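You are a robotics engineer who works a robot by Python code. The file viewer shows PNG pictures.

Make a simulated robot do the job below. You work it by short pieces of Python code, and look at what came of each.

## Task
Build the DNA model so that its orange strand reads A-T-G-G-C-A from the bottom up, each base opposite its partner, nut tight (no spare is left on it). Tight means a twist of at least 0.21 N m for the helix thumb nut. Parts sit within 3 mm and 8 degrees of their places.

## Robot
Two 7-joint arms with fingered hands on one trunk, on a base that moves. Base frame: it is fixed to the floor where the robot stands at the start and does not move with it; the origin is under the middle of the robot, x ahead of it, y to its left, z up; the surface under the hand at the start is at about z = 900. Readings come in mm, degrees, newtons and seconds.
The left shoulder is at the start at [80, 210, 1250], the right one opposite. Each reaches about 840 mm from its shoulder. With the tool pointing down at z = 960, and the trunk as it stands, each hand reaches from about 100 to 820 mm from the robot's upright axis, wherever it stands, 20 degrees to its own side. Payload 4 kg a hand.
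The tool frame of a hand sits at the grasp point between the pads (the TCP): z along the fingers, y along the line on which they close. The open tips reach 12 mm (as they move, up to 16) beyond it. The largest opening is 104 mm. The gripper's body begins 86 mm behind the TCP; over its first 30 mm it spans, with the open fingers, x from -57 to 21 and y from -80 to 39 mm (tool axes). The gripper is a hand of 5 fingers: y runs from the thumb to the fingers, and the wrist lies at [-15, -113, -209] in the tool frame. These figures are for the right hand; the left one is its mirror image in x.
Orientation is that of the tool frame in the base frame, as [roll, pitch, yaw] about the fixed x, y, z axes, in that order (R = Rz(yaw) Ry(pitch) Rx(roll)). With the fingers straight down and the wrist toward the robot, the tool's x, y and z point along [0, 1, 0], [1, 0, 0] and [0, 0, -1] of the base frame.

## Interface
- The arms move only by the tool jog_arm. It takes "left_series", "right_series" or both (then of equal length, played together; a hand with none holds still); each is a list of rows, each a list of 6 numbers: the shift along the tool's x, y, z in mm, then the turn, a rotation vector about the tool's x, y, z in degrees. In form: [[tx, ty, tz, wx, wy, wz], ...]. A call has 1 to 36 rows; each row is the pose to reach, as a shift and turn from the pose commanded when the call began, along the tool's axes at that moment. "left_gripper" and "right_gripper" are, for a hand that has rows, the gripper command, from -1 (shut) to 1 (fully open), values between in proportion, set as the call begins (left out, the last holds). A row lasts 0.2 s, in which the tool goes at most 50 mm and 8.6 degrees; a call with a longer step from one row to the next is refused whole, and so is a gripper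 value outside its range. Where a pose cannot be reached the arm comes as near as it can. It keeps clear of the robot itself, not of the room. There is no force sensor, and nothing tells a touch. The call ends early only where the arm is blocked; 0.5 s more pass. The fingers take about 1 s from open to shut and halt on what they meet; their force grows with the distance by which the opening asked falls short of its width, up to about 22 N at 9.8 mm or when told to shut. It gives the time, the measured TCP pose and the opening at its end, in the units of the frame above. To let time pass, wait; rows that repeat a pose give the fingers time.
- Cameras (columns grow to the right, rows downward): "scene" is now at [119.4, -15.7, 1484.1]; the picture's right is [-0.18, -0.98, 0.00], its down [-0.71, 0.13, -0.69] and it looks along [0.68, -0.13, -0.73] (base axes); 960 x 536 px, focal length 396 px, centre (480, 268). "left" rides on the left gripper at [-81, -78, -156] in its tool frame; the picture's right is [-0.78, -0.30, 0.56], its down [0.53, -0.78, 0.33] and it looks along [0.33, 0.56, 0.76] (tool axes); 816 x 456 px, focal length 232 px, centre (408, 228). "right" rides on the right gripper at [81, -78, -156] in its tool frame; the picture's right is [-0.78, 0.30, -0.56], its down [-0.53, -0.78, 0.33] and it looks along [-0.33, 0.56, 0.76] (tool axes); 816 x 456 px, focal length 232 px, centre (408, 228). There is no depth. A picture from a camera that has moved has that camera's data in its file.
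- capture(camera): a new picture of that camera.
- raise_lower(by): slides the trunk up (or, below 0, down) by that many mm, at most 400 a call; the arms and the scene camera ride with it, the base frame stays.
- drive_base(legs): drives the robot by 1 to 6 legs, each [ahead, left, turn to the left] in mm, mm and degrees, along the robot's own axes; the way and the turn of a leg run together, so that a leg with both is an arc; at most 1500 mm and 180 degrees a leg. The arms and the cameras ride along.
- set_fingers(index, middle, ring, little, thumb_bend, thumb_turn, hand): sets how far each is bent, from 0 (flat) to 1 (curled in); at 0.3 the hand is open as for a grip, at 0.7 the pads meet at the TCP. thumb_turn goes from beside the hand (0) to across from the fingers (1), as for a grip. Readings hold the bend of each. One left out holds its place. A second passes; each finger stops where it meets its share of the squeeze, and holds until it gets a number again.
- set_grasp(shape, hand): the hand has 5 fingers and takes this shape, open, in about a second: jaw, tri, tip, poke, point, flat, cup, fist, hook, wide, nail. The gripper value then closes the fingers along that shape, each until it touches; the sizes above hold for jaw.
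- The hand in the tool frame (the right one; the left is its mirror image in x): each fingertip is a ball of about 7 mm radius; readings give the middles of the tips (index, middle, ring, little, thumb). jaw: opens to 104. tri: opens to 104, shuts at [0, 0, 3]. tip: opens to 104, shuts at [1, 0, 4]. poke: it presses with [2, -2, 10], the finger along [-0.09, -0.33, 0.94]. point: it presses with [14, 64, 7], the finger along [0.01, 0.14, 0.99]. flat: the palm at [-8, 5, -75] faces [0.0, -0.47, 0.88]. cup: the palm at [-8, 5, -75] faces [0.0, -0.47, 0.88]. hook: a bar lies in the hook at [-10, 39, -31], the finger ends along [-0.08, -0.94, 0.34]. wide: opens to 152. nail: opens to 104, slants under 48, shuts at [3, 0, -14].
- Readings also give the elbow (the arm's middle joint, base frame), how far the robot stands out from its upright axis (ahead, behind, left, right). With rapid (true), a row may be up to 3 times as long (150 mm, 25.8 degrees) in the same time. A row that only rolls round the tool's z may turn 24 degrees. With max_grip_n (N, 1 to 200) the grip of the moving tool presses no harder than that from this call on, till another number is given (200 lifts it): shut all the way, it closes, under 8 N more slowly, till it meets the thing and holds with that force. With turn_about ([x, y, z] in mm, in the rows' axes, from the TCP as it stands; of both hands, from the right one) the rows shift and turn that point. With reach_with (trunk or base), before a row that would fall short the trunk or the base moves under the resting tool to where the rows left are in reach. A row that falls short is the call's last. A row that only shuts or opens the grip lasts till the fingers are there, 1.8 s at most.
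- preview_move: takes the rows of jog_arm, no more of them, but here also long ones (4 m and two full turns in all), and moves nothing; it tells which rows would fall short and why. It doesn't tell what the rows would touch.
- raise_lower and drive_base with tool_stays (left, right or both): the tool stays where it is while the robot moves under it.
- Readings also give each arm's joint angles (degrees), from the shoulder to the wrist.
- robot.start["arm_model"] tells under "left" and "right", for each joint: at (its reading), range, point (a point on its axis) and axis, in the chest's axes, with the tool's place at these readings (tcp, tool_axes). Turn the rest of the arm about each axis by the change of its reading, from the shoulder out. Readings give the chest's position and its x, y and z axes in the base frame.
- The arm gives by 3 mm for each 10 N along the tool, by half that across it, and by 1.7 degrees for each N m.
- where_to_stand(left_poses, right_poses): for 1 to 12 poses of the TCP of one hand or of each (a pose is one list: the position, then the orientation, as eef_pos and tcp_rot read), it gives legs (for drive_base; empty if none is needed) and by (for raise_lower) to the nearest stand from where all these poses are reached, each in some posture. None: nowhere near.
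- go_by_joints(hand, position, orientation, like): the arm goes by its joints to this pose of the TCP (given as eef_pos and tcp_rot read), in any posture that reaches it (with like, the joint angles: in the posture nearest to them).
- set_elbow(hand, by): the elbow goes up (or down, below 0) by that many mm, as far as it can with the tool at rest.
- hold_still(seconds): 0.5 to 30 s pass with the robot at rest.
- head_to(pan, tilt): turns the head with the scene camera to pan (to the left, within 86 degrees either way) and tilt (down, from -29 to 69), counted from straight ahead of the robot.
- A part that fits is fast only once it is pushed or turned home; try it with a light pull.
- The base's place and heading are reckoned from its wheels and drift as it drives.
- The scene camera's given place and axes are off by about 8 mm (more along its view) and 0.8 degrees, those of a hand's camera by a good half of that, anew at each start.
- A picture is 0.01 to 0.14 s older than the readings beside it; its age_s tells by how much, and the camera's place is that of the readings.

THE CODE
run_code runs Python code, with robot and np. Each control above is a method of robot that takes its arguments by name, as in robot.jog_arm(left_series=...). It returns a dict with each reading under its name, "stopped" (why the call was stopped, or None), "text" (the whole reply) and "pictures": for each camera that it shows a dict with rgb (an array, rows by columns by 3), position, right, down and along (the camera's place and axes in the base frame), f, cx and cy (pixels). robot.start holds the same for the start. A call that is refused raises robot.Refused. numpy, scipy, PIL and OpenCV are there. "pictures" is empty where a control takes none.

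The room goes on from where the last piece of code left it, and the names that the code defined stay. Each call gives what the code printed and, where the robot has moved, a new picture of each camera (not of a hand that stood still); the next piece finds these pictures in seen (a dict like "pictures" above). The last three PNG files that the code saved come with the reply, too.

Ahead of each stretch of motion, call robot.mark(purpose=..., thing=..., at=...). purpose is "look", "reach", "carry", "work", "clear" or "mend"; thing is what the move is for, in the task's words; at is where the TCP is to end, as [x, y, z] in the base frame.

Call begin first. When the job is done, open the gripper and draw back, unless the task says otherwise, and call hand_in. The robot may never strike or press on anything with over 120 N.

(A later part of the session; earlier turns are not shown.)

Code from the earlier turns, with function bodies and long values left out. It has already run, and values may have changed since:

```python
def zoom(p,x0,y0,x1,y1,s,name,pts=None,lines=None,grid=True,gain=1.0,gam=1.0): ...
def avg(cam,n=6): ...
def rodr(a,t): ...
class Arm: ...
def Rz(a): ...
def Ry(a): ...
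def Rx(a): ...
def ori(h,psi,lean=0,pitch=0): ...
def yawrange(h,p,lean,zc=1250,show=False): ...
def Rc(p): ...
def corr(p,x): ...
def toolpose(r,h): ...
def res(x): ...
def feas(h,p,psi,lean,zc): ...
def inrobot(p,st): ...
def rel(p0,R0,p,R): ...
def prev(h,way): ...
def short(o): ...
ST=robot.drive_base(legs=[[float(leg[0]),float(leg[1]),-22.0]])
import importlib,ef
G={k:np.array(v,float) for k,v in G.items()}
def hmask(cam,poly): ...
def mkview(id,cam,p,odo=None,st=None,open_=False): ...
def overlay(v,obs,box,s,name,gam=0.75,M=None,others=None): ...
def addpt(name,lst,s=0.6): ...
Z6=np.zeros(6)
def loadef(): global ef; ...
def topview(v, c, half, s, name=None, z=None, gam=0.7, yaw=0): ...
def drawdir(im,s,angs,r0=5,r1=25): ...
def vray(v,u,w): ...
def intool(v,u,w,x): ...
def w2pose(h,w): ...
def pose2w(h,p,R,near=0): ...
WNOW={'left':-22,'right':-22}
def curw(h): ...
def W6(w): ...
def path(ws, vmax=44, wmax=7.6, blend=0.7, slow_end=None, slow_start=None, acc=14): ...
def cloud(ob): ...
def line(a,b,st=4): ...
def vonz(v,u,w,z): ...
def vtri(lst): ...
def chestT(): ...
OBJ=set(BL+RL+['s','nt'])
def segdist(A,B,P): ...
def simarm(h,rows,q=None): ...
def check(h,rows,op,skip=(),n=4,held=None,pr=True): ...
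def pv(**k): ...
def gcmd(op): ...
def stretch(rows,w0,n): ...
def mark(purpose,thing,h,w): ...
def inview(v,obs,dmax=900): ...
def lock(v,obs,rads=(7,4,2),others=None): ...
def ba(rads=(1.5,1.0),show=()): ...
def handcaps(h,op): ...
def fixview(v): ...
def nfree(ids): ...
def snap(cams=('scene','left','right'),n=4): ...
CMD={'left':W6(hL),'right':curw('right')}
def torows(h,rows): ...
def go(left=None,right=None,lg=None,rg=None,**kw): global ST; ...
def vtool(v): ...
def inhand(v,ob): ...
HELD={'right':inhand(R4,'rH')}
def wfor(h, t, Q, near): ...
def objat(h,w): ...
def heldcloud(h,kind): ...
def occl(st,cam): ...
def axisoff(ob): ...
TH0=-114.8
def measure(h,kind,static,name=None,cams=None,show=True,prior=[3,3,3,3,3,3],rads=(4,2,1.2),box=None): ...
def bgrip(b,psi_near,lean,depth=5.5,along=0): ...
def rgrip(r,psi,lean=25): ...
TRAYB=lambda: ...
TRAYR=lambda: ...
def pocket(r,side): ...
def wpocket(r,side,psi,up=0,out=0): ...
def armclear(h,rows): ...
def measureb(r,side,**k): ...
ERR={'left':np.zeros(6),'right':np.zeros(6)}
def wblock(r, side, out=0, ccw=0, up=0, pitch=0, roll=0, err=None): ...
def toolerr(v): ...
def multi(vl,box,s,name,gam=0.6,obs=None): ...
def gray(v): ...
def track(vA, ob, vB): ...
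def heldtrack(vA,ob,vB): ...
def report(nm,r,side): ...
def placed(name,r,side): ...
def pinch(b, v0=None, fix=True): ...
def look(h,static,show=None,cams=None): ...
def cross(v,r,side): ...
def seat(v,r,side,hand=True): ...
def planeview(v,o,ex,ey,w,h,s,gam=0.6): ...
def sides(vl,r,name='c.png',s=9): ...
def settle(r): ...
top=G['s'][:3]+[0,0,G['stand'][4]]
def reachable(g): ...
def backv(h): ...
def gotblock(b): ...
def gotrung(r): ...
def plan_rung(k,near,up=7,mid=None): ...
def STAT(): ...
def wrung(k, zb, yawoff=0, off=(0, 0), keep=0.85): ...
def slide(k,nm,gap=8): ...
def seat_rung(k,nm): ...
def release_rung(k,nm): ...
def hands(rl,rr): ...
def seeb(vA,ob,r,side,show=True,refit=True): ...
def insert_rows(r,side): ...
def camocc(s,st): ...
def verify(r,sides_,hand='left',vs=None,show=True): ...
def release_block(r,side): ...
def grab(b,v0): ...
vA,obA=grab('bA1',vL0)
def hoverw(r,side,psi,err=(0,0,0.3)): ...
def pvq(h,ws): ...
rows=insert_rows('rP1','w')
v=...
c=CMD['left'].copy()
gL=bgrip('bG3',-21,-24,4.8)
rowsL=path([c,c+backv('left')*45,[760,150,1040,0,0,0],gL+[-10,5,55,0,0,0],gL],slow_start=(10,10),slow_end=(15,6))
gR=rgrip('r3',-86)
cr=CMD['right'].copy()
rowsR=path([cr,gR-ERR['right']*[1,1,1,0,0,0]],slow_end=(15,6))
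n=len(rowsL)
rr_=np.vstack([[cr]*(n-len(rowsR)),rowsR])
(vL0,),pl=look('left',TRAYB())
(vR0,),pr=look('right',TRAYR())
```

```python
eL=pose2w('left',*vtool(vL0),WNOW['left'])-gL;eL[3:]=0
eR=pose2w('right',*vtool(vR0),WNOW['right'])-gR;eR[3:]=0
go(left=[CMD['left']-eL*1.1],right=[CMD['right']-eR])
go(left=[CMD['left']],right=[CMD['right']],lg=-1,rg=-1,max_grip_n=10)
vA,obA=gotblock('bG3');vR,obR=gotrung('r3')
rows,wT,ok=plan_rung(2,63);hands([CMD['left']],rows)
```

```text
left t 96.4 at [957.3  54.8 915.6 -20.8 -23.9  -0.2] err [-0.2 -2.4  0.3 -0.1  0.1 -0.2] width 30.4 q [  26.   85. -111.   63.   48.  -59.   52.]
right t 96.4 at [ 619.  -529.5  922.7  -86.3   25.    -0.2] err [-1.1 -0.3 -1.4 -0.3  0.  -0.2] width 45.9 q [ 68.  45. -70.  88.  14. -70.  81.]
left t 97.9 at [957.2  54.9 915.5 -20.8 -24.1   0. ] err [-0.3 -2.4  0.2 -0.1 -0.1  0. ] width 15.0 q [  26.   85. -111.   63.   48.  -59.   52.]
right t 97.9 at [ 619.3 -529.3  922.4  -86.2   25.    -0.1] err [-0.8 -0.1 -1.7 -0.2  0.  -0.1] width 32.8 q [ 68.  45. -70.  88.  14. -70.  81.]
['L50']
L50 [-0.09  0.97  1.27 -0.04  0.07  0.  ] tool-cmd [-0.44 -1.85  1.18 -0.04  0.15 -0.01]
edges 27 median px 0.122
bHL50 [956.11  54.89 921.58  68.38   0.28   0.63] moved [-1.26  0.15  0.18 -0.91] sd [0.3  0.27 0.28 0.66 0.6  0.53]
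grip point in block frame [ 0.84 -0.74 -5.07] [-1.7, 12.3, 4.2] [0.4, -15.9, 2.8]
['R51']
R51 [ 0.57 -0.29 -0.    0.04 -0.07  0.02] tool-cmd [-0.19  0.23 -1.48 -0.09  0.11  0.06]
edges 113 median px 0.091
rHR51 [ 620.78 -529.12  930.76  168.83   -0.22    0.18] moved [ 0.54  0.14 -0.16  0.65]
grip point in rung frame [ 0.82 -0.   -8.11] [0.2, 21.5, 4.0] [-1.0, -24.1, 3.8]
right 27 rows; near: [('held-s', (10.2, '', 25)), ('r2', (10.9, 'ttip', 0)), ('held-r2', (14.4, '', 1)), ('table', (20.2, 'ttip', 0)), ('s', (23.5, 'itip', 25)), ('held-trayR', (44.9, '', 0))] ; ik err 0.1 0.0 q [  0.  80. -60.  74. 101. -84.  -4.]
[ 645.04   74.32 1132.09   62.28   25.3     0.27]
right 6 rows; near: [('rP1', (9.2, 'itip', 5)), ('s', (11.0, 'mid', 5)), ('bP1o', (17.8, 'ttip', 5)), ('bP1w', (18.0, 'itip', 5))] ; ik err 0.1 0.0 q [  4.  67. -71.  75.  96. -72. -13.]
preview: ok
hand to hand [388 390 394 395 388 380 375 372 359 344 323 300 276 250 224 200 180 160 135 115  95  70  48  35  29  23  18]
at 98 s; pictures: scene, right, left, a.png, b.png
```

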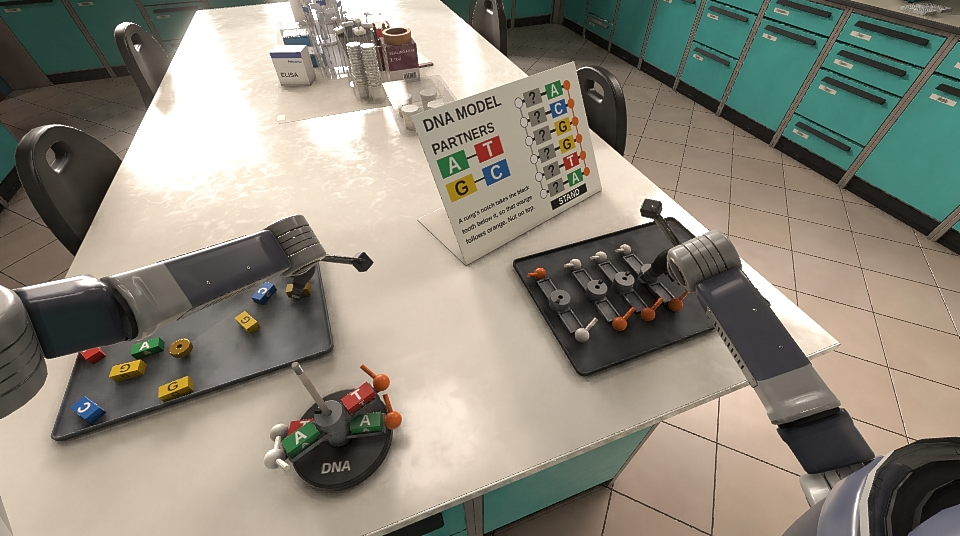

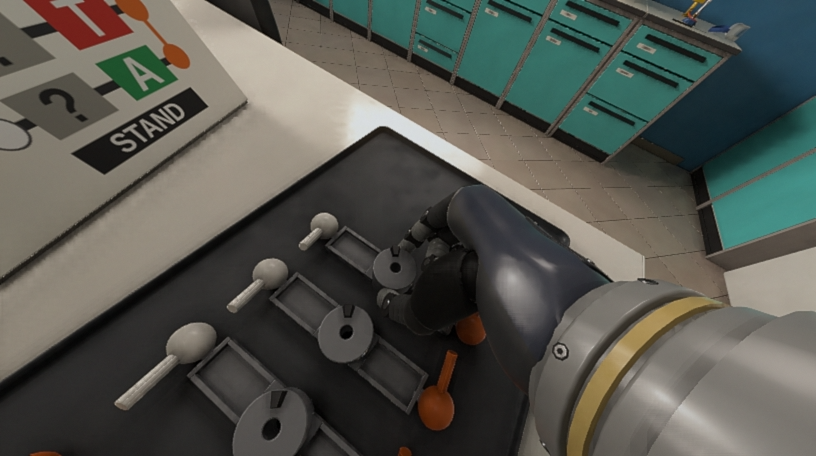

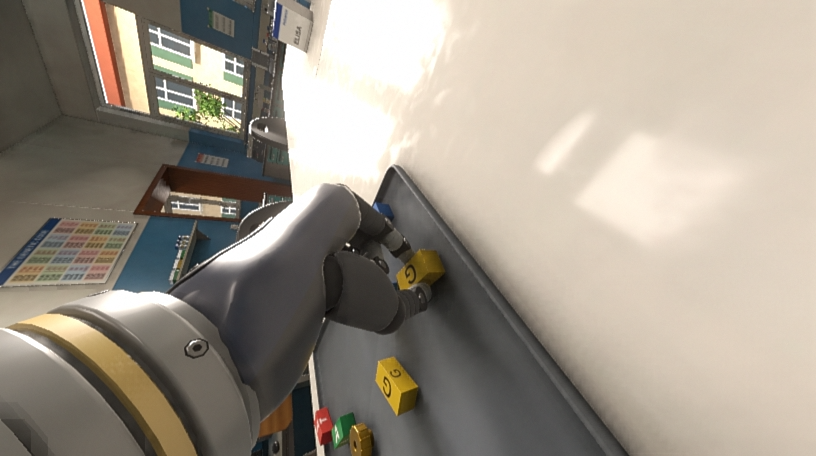

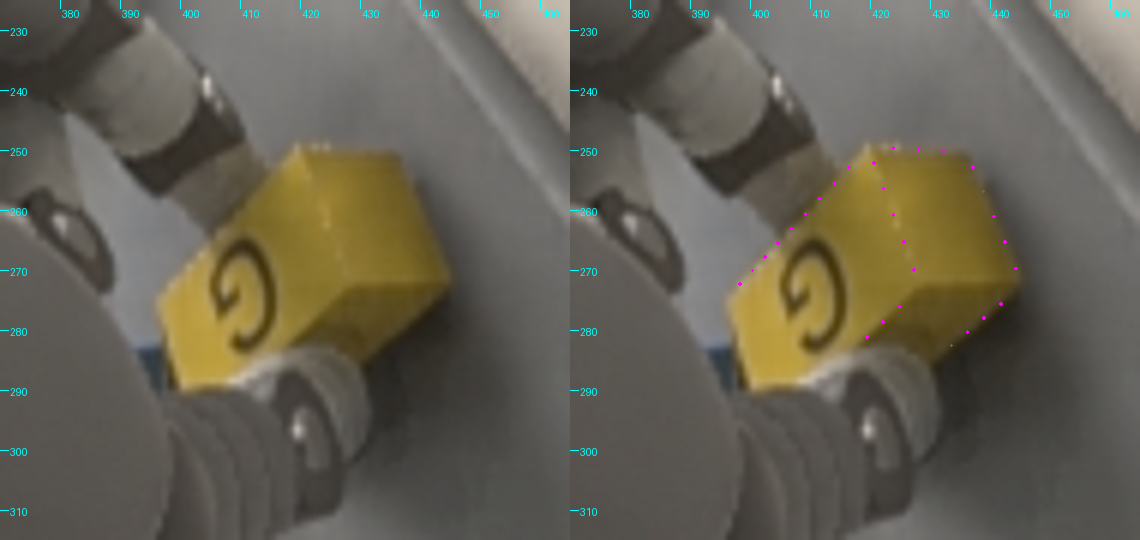

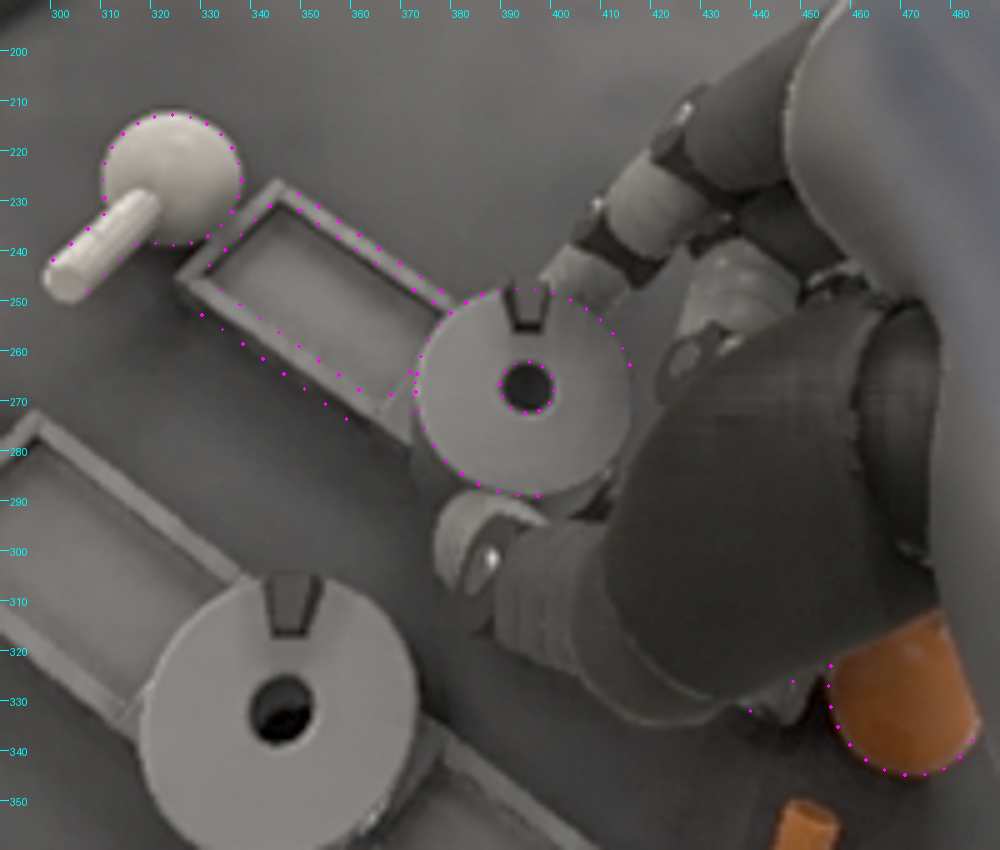

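```python
dn=path([wT,wfor('right',G['s'][:3]+[0,0,27*3],Rz(TH0+72),63)])
cL=CMD['left'].copy()
hands([cL],dn)
for wW in ([930,110,990,0,-24,0],[930,150,1000,10,-24,0],[950,100,980,0,-24,0],[900,170,1020,15,-24,0]):
    rl=path([cL,cL+[0,0,45,0,0,0],wW],slow_start=(10,10));print(wW);hands(rl,np.vstack([rows[-5:],dn]));check('left',rl,20,held=heldcloud('left','b'))
```

```text
hand to hand [15 10 13 28 41 46]
[930, 110, 990, 0, -24, 0]
hand to hand [47 32 19 12  9 12 23 42 47 53 55]
left 7 rows; near: [('table', (11.0, 'itip', 0)), ('held-trayL', (18.2, '', 0)), ('held-bC2', (23.7, '', 0)), ('trayL', (27.3, 'idx', 0))] ; ik err 0.1 0.0 q [  30.   94. -107.   70.   55.  -79.   63.]
[930, 150, 1000, 10, -24, 0]
hand to hand [47 33 21 16 15 22 36 61 70 77 80]
left 9 rows; near: [('table', (10.3, 'itip', 0)), ('held-trayL', (18.2, '', 0)), ('held-bC2', (23.7, '', 1)), ('trayL', (26.9, 'idx', 0))] ; ik err 0.1 0.0 q [  32.   95. -107.   69.   57.  -84.   67.]
[950, 100, 980, 0, -24, 0]
hand to hand [47 32 21 16 15 19 29 49 58 63 66]
left 7 rows; near: [('table', (11.0, 'itip', 0)), ('held-trayL', (18.2, '', 0)), ('held-bC2', (23.7, '', 0)), ('trayL', (27.2, 'idx', 0))] ; ik err 0.1 0.0 q [  26.   92. -107.   63.   55.  -76.   61.]
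[900, 170, 1020, 15, -24, 0]
hand to hand [47 32 19 12 10 17 34 53 65 74 77]
left 9 rows; near: [('table', (11.1, 'itip', 0)), ('held-trayL', (18.2, '', 0)), ('held-bC2', (23.7, '', 0)), ('trayL', (27.3, 'idx', 0))] ; ik err 0.1 0.0 q [  37.   98. -105.   77.   59.  -90.   72.]
at 98 s; pictures: none, as the robot has not moved
```

```python
for wW in ([930,150,1000,10,-24,0],[950,130,990,15,-24,0],[900,170,1020,25,-24,0]):
    rl=path([cL,cL+[0,0,45,0,0,0],wW],slow_start=(10,10));print(wW);hands(rl,np.vstack([rows,dn]));pv(left=rl,right=rows)
```

```text
[930, 150, 1000, 10, -24, 0]
hand to hand [387 387 389 391 391 393 397 391 384 376 369 357 331 303 274 245 217 185 155 128 105  77  54  43  38  34  31  33  43  63  70  77  80]
preview: ok
[950, 130, 990, 15, -24, 0]
hand to hand [387 386 388 390 390 394 390 385 379 373 367 358 333 308 276 243 211 182 156 134 113  85  61  49  43  38  34  37  46  66  78  84  87]
preview: ok
[900, 170, 1020, 25, -24, 0]
hand to hand [387 387 387 387 382 381 382 377 373 369 363 356 347 320 287 252 217 185 154 127 103  74  53  44  40  37  34  38  50  63  73  79  80]
preview: ok
at 98 s; pictures: scene
```

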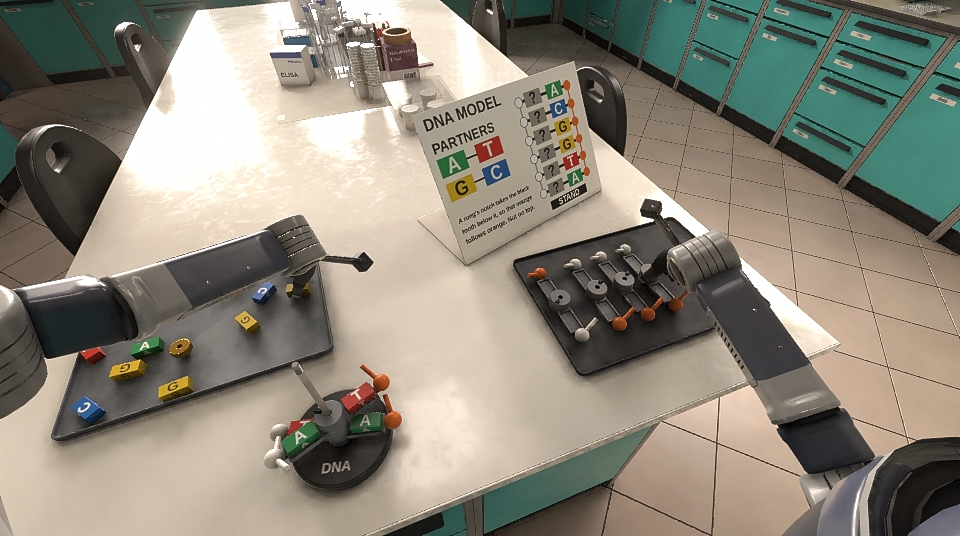

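```python
rl=path([cL,cL+[0,0,45,0,0,0],[950,120,985,18,-24,0]],slow_start=(10,10));hands(rl,np.vstack([rows,dn]))
mark('carry','third rung','right',wT);go(left=rl,right=rows)
nm,vs,pairs=measure('right','r',STAT());print(axisoff(nm),(G[nm][3]-TH0-72+180)%360-180)
```

```text
hand to hand [387 387 387 386 383 384 379 374 370 366 361 354 330 299 267 234 204 176 152 130 108  80  57  44  38  33  29  31  41  62  73  80  83]
left t 104.5 at [949.7 118.8 985.7  17.8 -24.2  -0. ] err [-0.3 -1.2  0.7 -0.2 -0.2 -0. ] width 15.0 q [  22.   91. -106.   54.   58.  -87.   69.]
right t 104.5 at [ 644.9   75.6 1131.7   62.1   25.2    0.3] err [-0.1  1.2 -0.4 -0.2 -0.1  0. ] width 29.5 q [  0.  80. -59.  75. 100. -84.  -2.]
['S52', 'R52']
edges 807 median px 0.175
rH52 [ 643.89   75.84 1139.31  -42.83   -0.83   -0.38] sd [0.14 0.11 0.22 0.07 0.16 0.13] 
 slip in hand [-0.86  0.34  1.55] [ 0.36 -0.6   0.18] 
 n [array([-0.28, -0.1 ,  0.52,  0.03,  0.04,  0.01]), array([-0.87, -0.59,  0.68, -0.11, -0.06,  0.04])] 
 tool-cmd [-0.8   0.69  0.88 -0.02 -0.12  0.16]
[-0.37  0.57  6.11] -0.030352881119995345
at 104 s; pictures: scene, right, left, a.png, b.png
```

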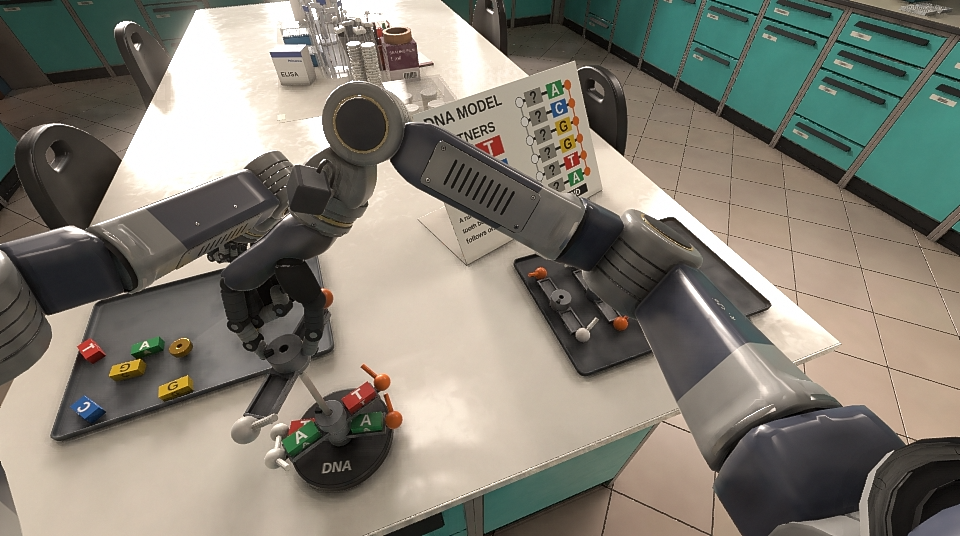

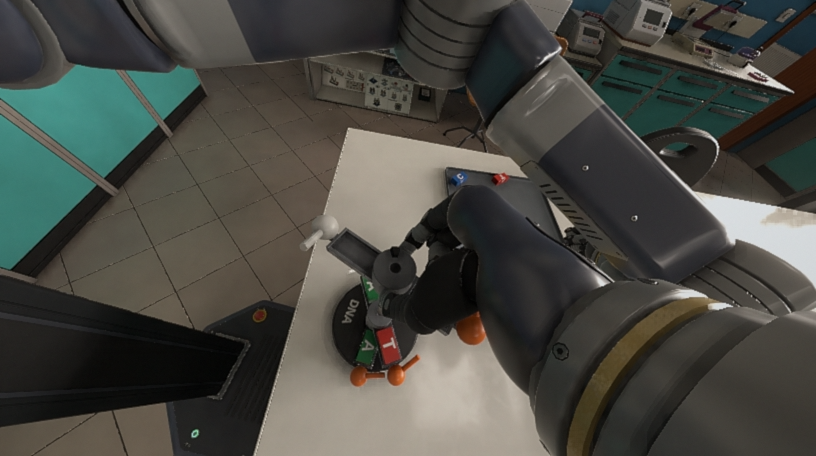

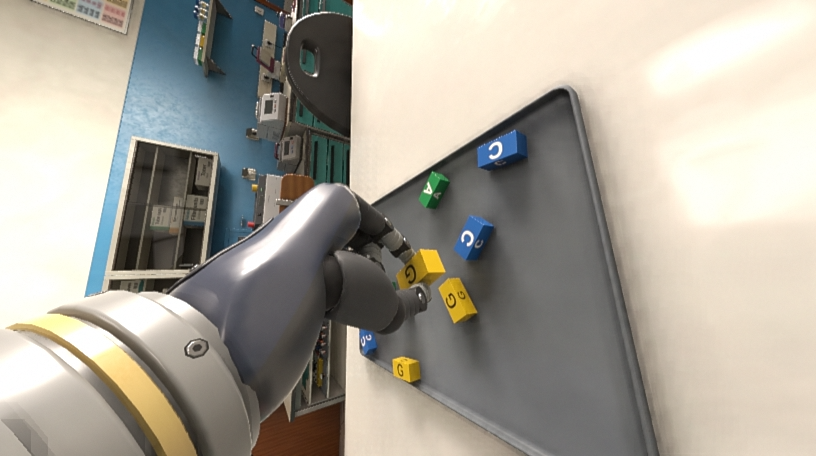

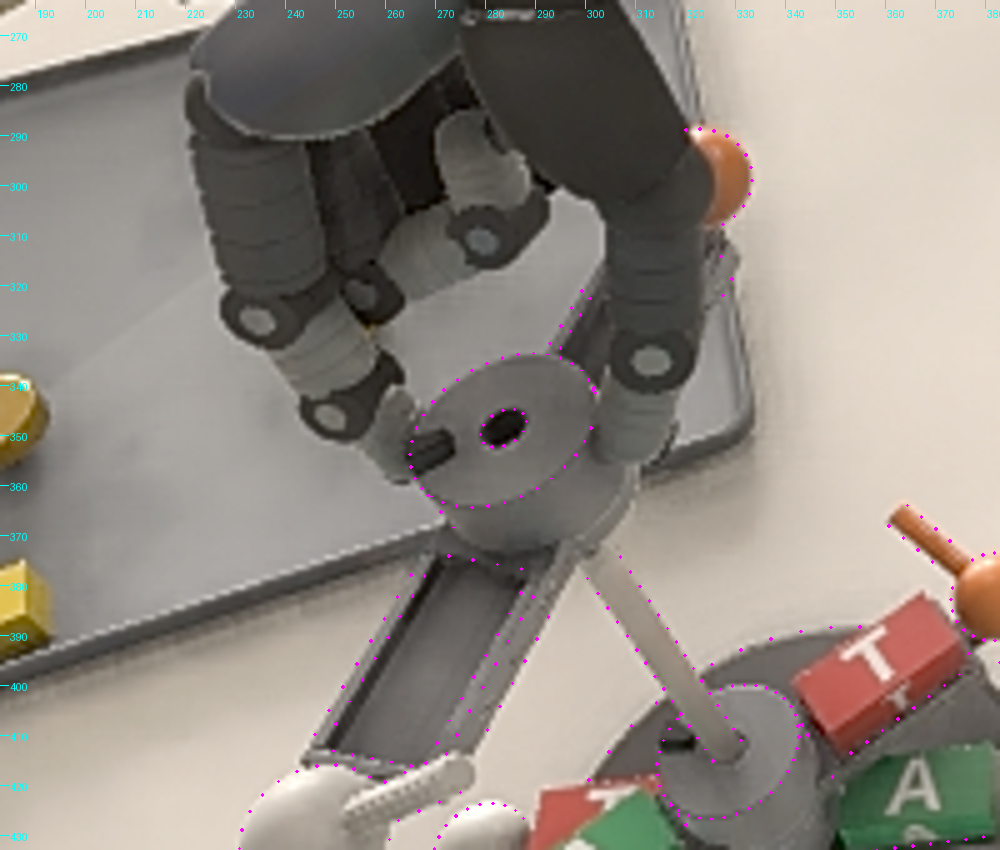

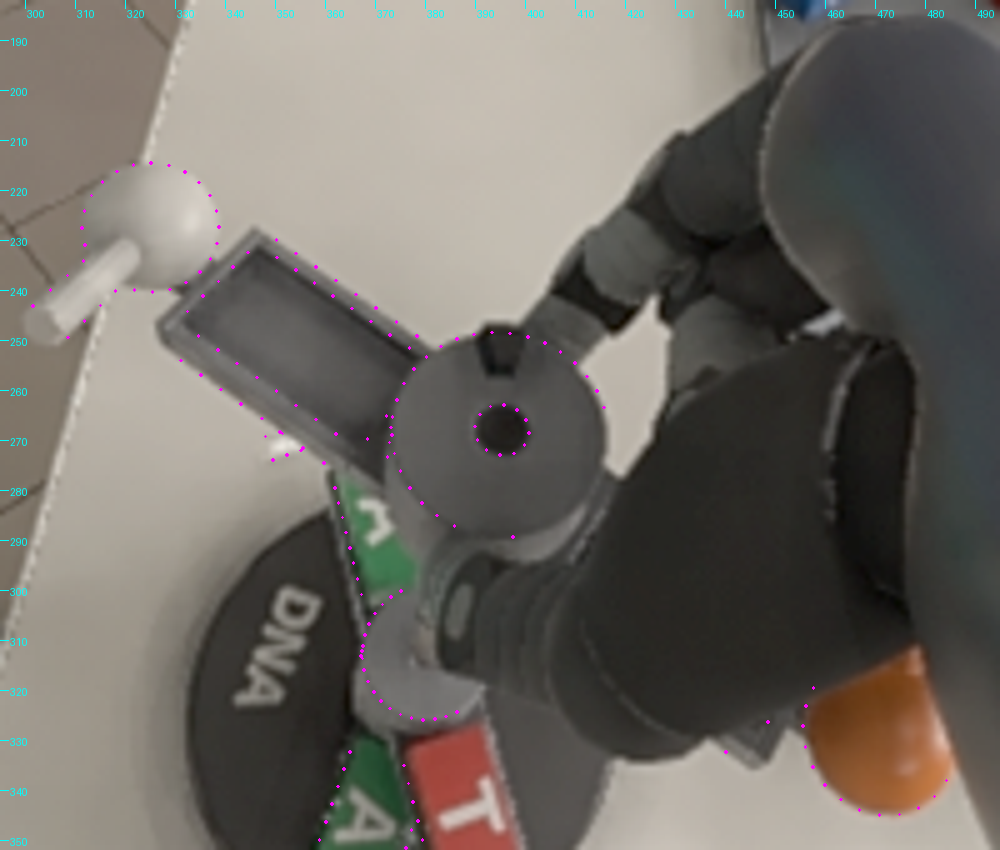

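```python
k=2;print(ST['right_fingertips'])
ERR['right']=toolerr(vs[1]);mark('carry','third rung','right',wrung(k,G['s'][2]+27*k))
go(right=[wrung(k,top[2]+z) for z in(4.5,2.5,.5,-2,-5,-8)])
nm,vs,pairs=measure('right','r',STAT());print(axisoff(nm),(G[nm][3]-TH0-72+180)%360-180)
```

```text
[[-0.6, 21.6, 4.3], [-8.1, -2.5, -58.5], [-25.5, -5.2, -67.2], [-37.6, -6.4, -70.5], [-0.7, -23.3, 2.7]]
right t 106.1 at [ 645.7   73.8 1119.4   62.1   25.7   -0.2] err [ 0.3  0.2  1.3 -0.2 -0.3  0.1] width 29.7 q [  1.  78. -60.  76. 100. -83.  -4.]
['S53', 'R53']
edges 767 median px 0.193
rH53 [ 645.51   76.49 1125.58  -42.43   -0.16   -0.62] sd [0.16 0.13 0.26 0.08 0.21 0.17] 
 slip in hand [-0.05 -0.04 -0.03] [-0.16 -0.39 -0.52] 
 n [array([-0.72,  0.03,  0.64,  0.01,  0.02,  0.  ]), array([ 0.18, -1.4 ,  0.56, -0.23,  0.11,  0.06])] 
 tool-cmd [ 0.37  2.23  1.12 -0.05 -0.33  0.36]
[ 1.37  1.54 -7.62] 0.36600739423769824
at 106 s; pictures: scene, right, a.png, b.png
```

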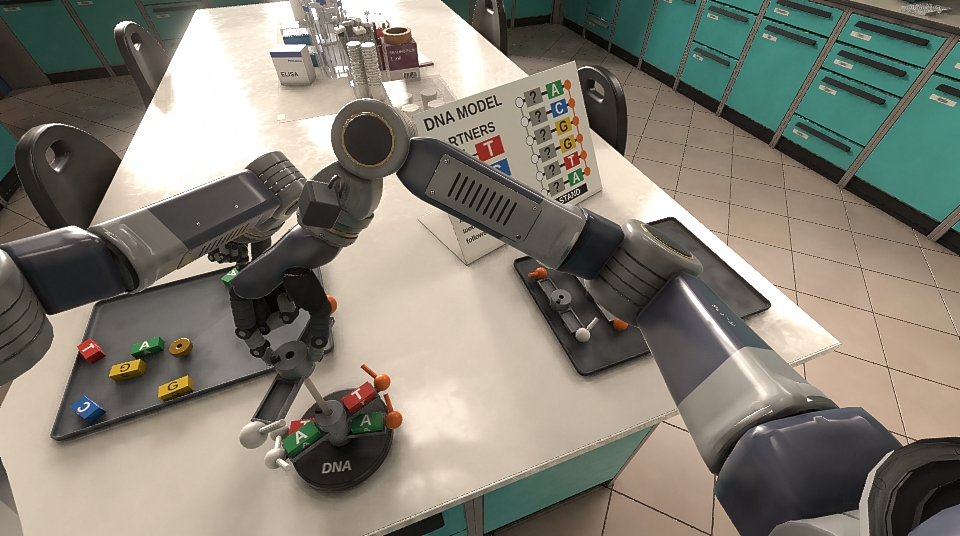

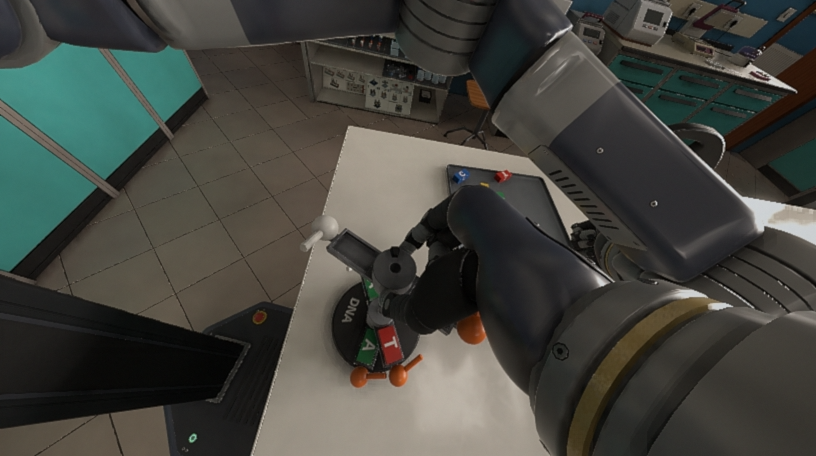

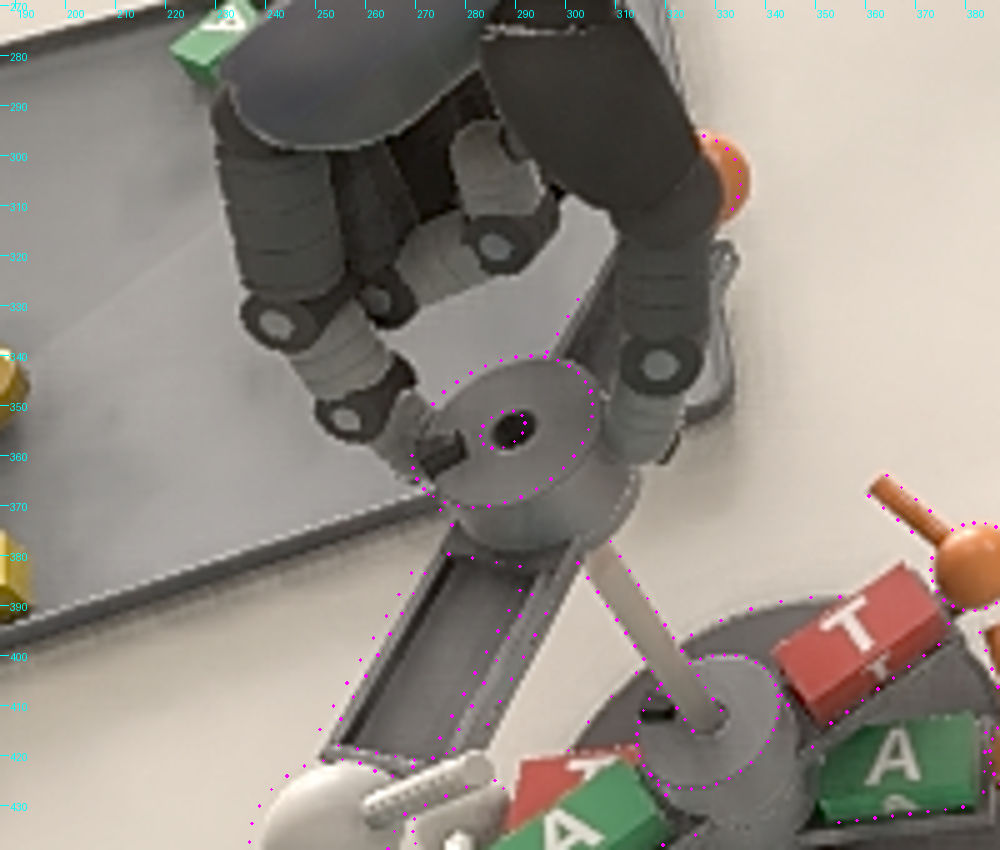

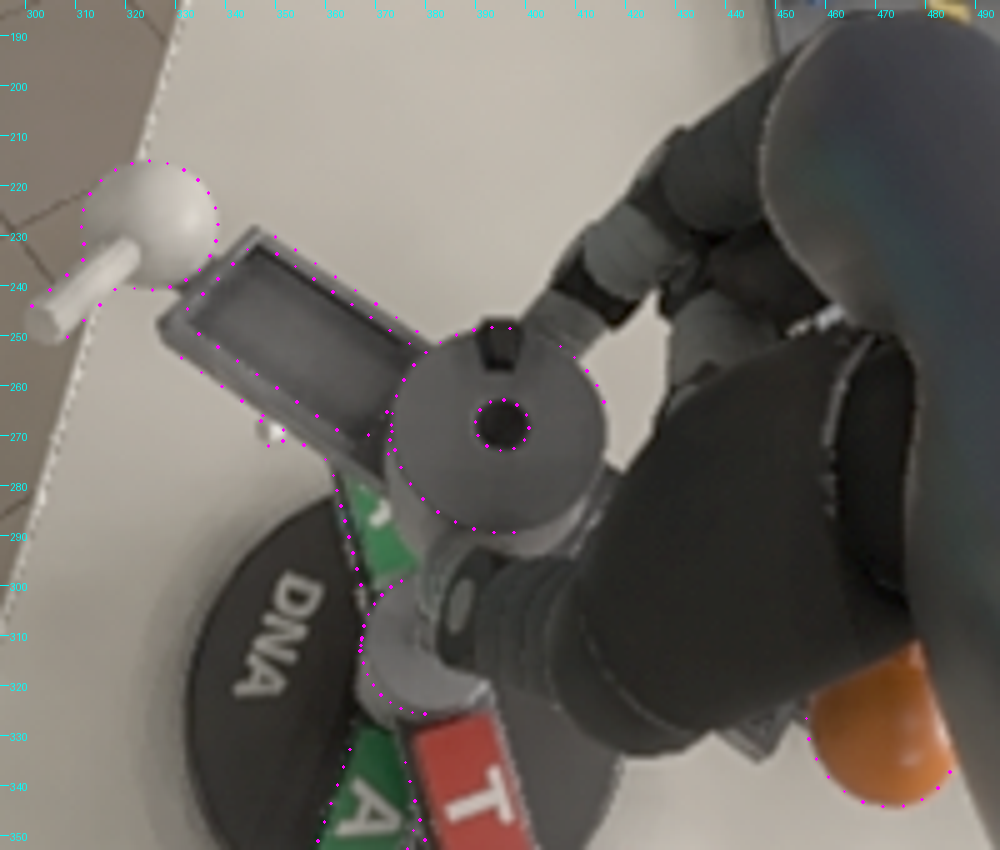

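```python
def refit(nm,vs,pairs,h='right',d=(0,0,0),show=True,box=(100,75)):
    G[nm][:3]+=d;oth=list(OBJ)+[nm];vh=[v for v in vs if v['cam']==h][0];s=vs[0]
    ef.fit(G,[(s,nm)],{nm:[2,2,.5,.5,.5,.5]},rads=(3,2),others=oth,verbose=False)
    fr=nfree([v['id'] for v in vs]);fr['n_'+vh['id']]=([1,1,1,.15,.15,.15],Z6);fr[nm]=[3,3,3,3,3,3]
    SD,M,rr=ef.fit(G,pairs,fr,rads=(3,2,1.3,1.1),others=oth)
    old=HELD[h];HELD[h]=inhand(vh,nm);ERR[h]=toolerr(vh)
    print(nm,G[nm],'slip',HELD[h][0]-old[0],'n',[G['n_'+v['id']] for v in vs],'tool-cmd',ERR[h],[len(m['idx']) for m in M][-2:])
    if show:
        for v,fn in zip(vs,('a.png','b.png')):
            u=ef.pj(v,ef.campose(v,G),G[nm][:3]);hw,hh=box
            overlay(v,[nm]+[o for o in OBJ if o[0]=='s' or o[:2] in('rP','bP')],(u[0]-hw,u[1]-hh,u[0]+hw,u[1]+hh),5,fn,gam=0.65,others=oth)
refit(nm,vs,pairs,d=(0,-1.5,0));print(axisoff(nm))
```

```text
edges 800 median px 0.178
rH53 [ 643.94   74.67 1125.82  -42.49   -0.34   -0.65] slip [0.08 0.06 0.02] n [array([-0.55,  0.13,  0.65, -0.  ,  0.03,  0.  ]), array([-1.34, -3.3 ,  0.78, -0.12, -0.01,  0.09])] tool-cmd [-1.14  0.34  1.34 -0.01 -0.39  0.21] [134, 116]
[-0.19 -0.36 -7.38]
at 106 s; pictures: a.png, b.png
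```

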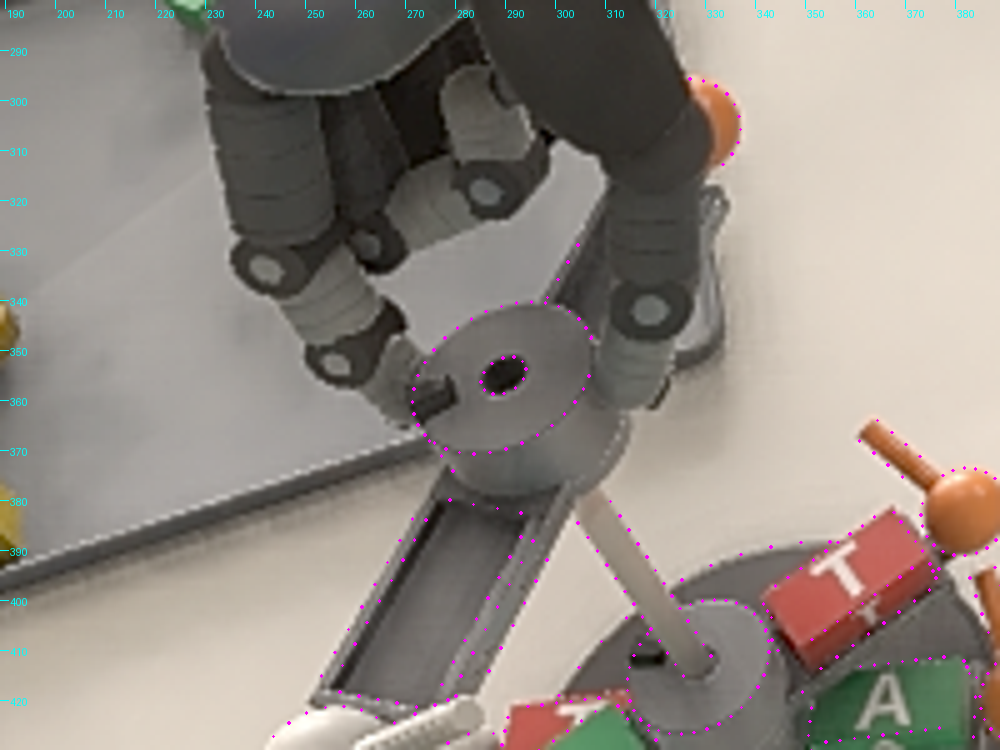

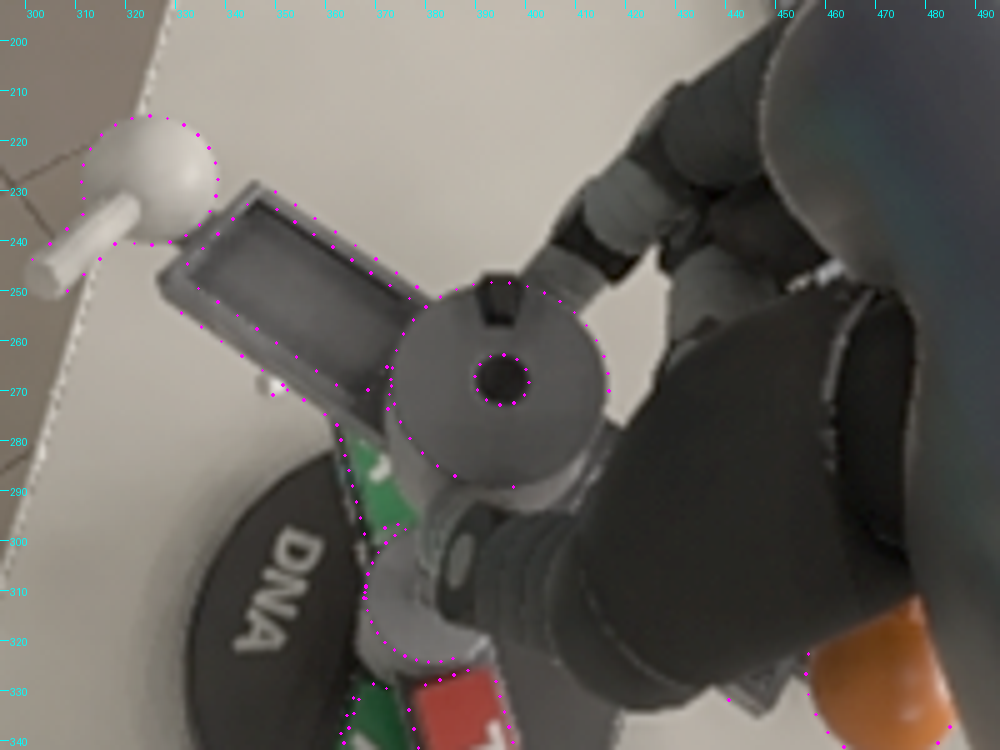

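```python
measure0=measure
def measure(h,kind,static,box=(100,75),**kw):
    nm,vs,pairs=measure0(h,kind,static,show=False,**kw);refit(nm,vs,pairs,h,box=box);return nm,vs,pairs
nm=slide(k,nm)
```

```text
right t 108.5 at [ 646.1   73.4 1011.3   61.6   25.9   -0.2] err [ 0.3 -0.2  0.8 -0.4 -0.1  0.1] width 29.7 q [  4.  65. -67.  76.  93. -75. -12.]
['S54', 'R54']
edges 1197 median px 0.157
rH54 [ 644.61   74.41 1017.39  -45.16    0.29    0.57] sd [0.09 0.09 0.18 0.07 0.21 0.19] 
 slip in hand [ 0.88  0.39 -0.06] [-0.82  1.15  1.93] 
 n [array([-0.44,  0.16,  0.62,  0.  ,  0.03,  0.01]), array([-0.86, -0.56,  0.16, -0.08, -0.14, -0.01])] 
 tool-cmd [-0.45 -0.66 -0.01 -0.28 -0.18  0.13]
edges 1196 median px 0.157
rH54 [ 644.6    74.4  1017.4   -45.16    0.29    0.57] slip [-0.  0. -0.] n [array([-0.46,  0.16,  0.61,  0.  ,  0.03,  0.01]), array([-0.88, -0.58,  0.17, -0.08, -0.14, -0.  ])] tool-cmd [-0.47 -0.68 -0.   -0.28 -0.18  0.13] [91, 107]
above seat 7.44 off axis [ 0.16 -0.48] yaw off -2.36
at 109 s; pictures: scene, right, a.png, b.png
```

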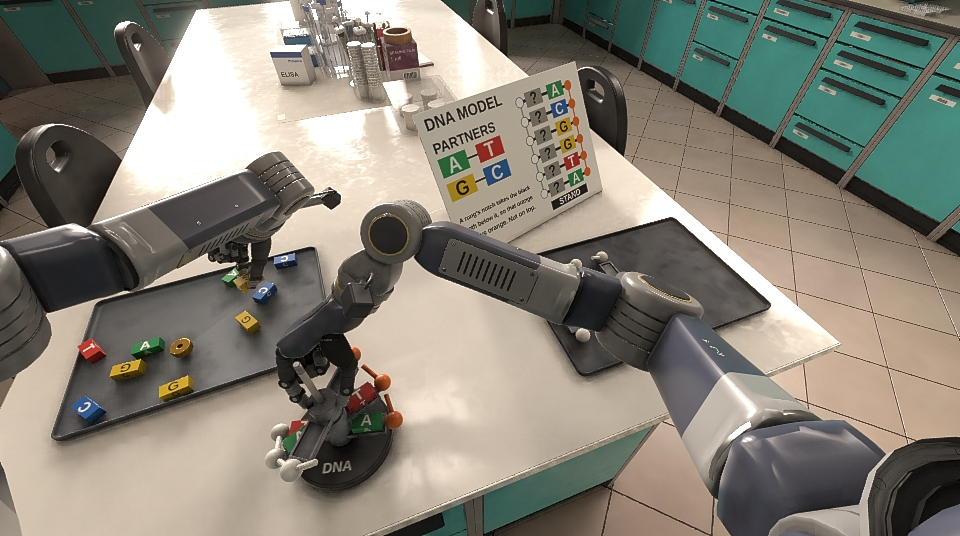

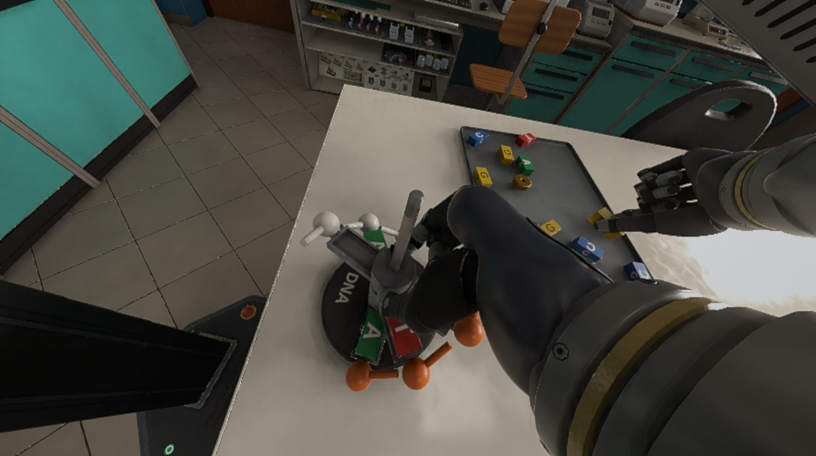

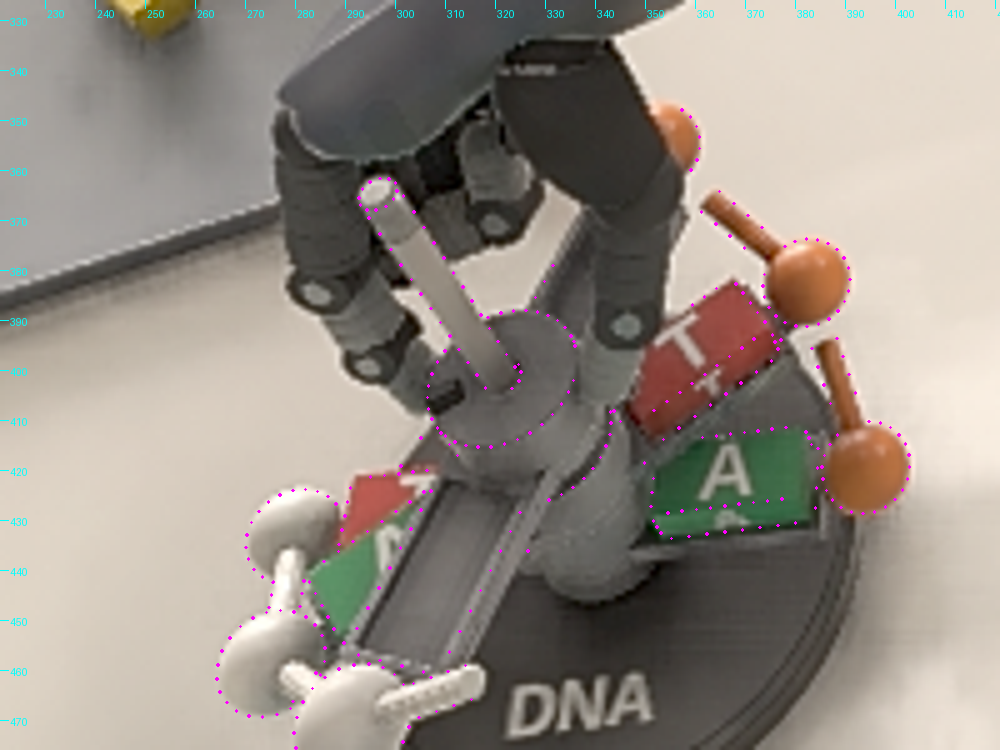

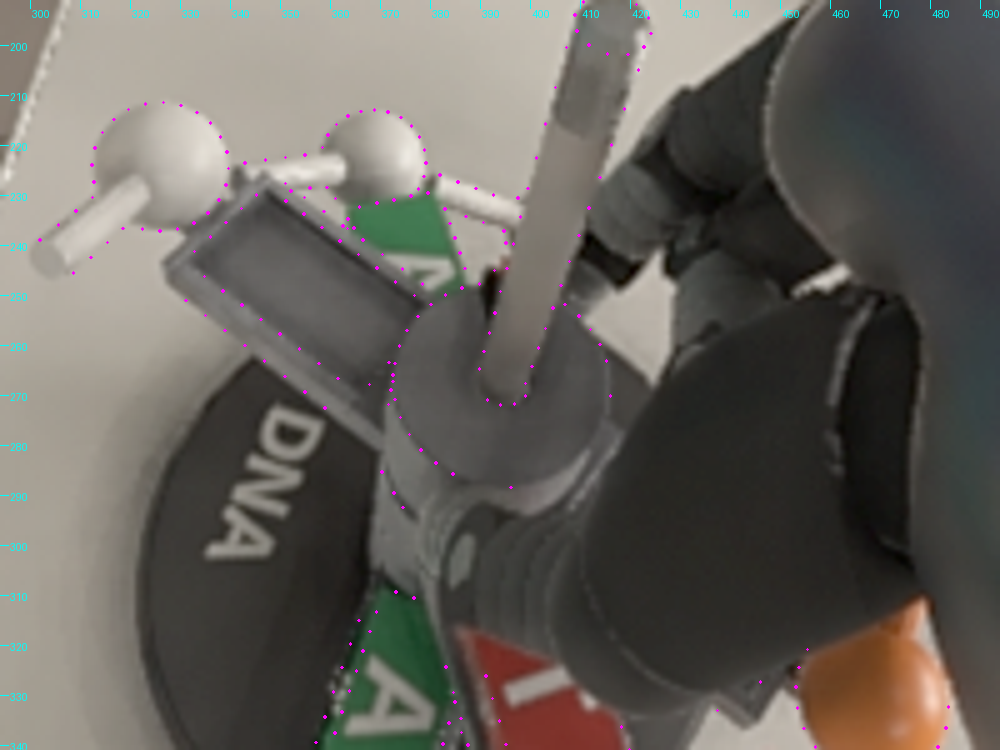

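```python
nm=seat_rung(k,nm)
```

```text
right t 109.6 at [ 648.    71.6 1002.6   63.4   26.1   -0.3] err [ 2.1 -2.   0.7 -0.   0.1  0. ] width 29.6 q [  3.  65. -67.  74.  94. -76. -15.]
['S55', 'R55']
edges 1218 median px 0.153
rH55 [ 644.37   74.44 1009.97  -43.49    0.09    0.2 ] sd [0.09 0.09 0.18 0.06 0.21 0.2 ] 
 slip in hand [ 0.34  0.15 -0.12] [ 0.03 -0.46  0.02] 
 n [array([-0.4 ,  0.13,  0.79,  0.  ,  0.04,  0.01]), array([-2.1 ,  0.47, -0.34, -0.11, -0.1 ,  0.08])] 
 tool-cmd [-0.49 -0.85  1.05  0.02 -0.14  0.08]
edges 1214 median px 0.154
rH55 [ 644.39   74.49 1009.93  -43.5     0.01    0.25] slip [ 0.01  0.01 -0.07] n [array([-0.4 ,  0.16,  0.81,  0.  ,  0.04,  0.01]), array([-2.12,  0.52, -0.44, -0.12, -0.12,  0.08])] tool-cmd [-0.5  -0.8   0.94  0.02 -0.16  0.08] [93, 113]
above seat -0.03 off axis [-0.05 -0.39] yaw off -0.7
at 110 s; pictures: scene, right, a.png, b.png
```

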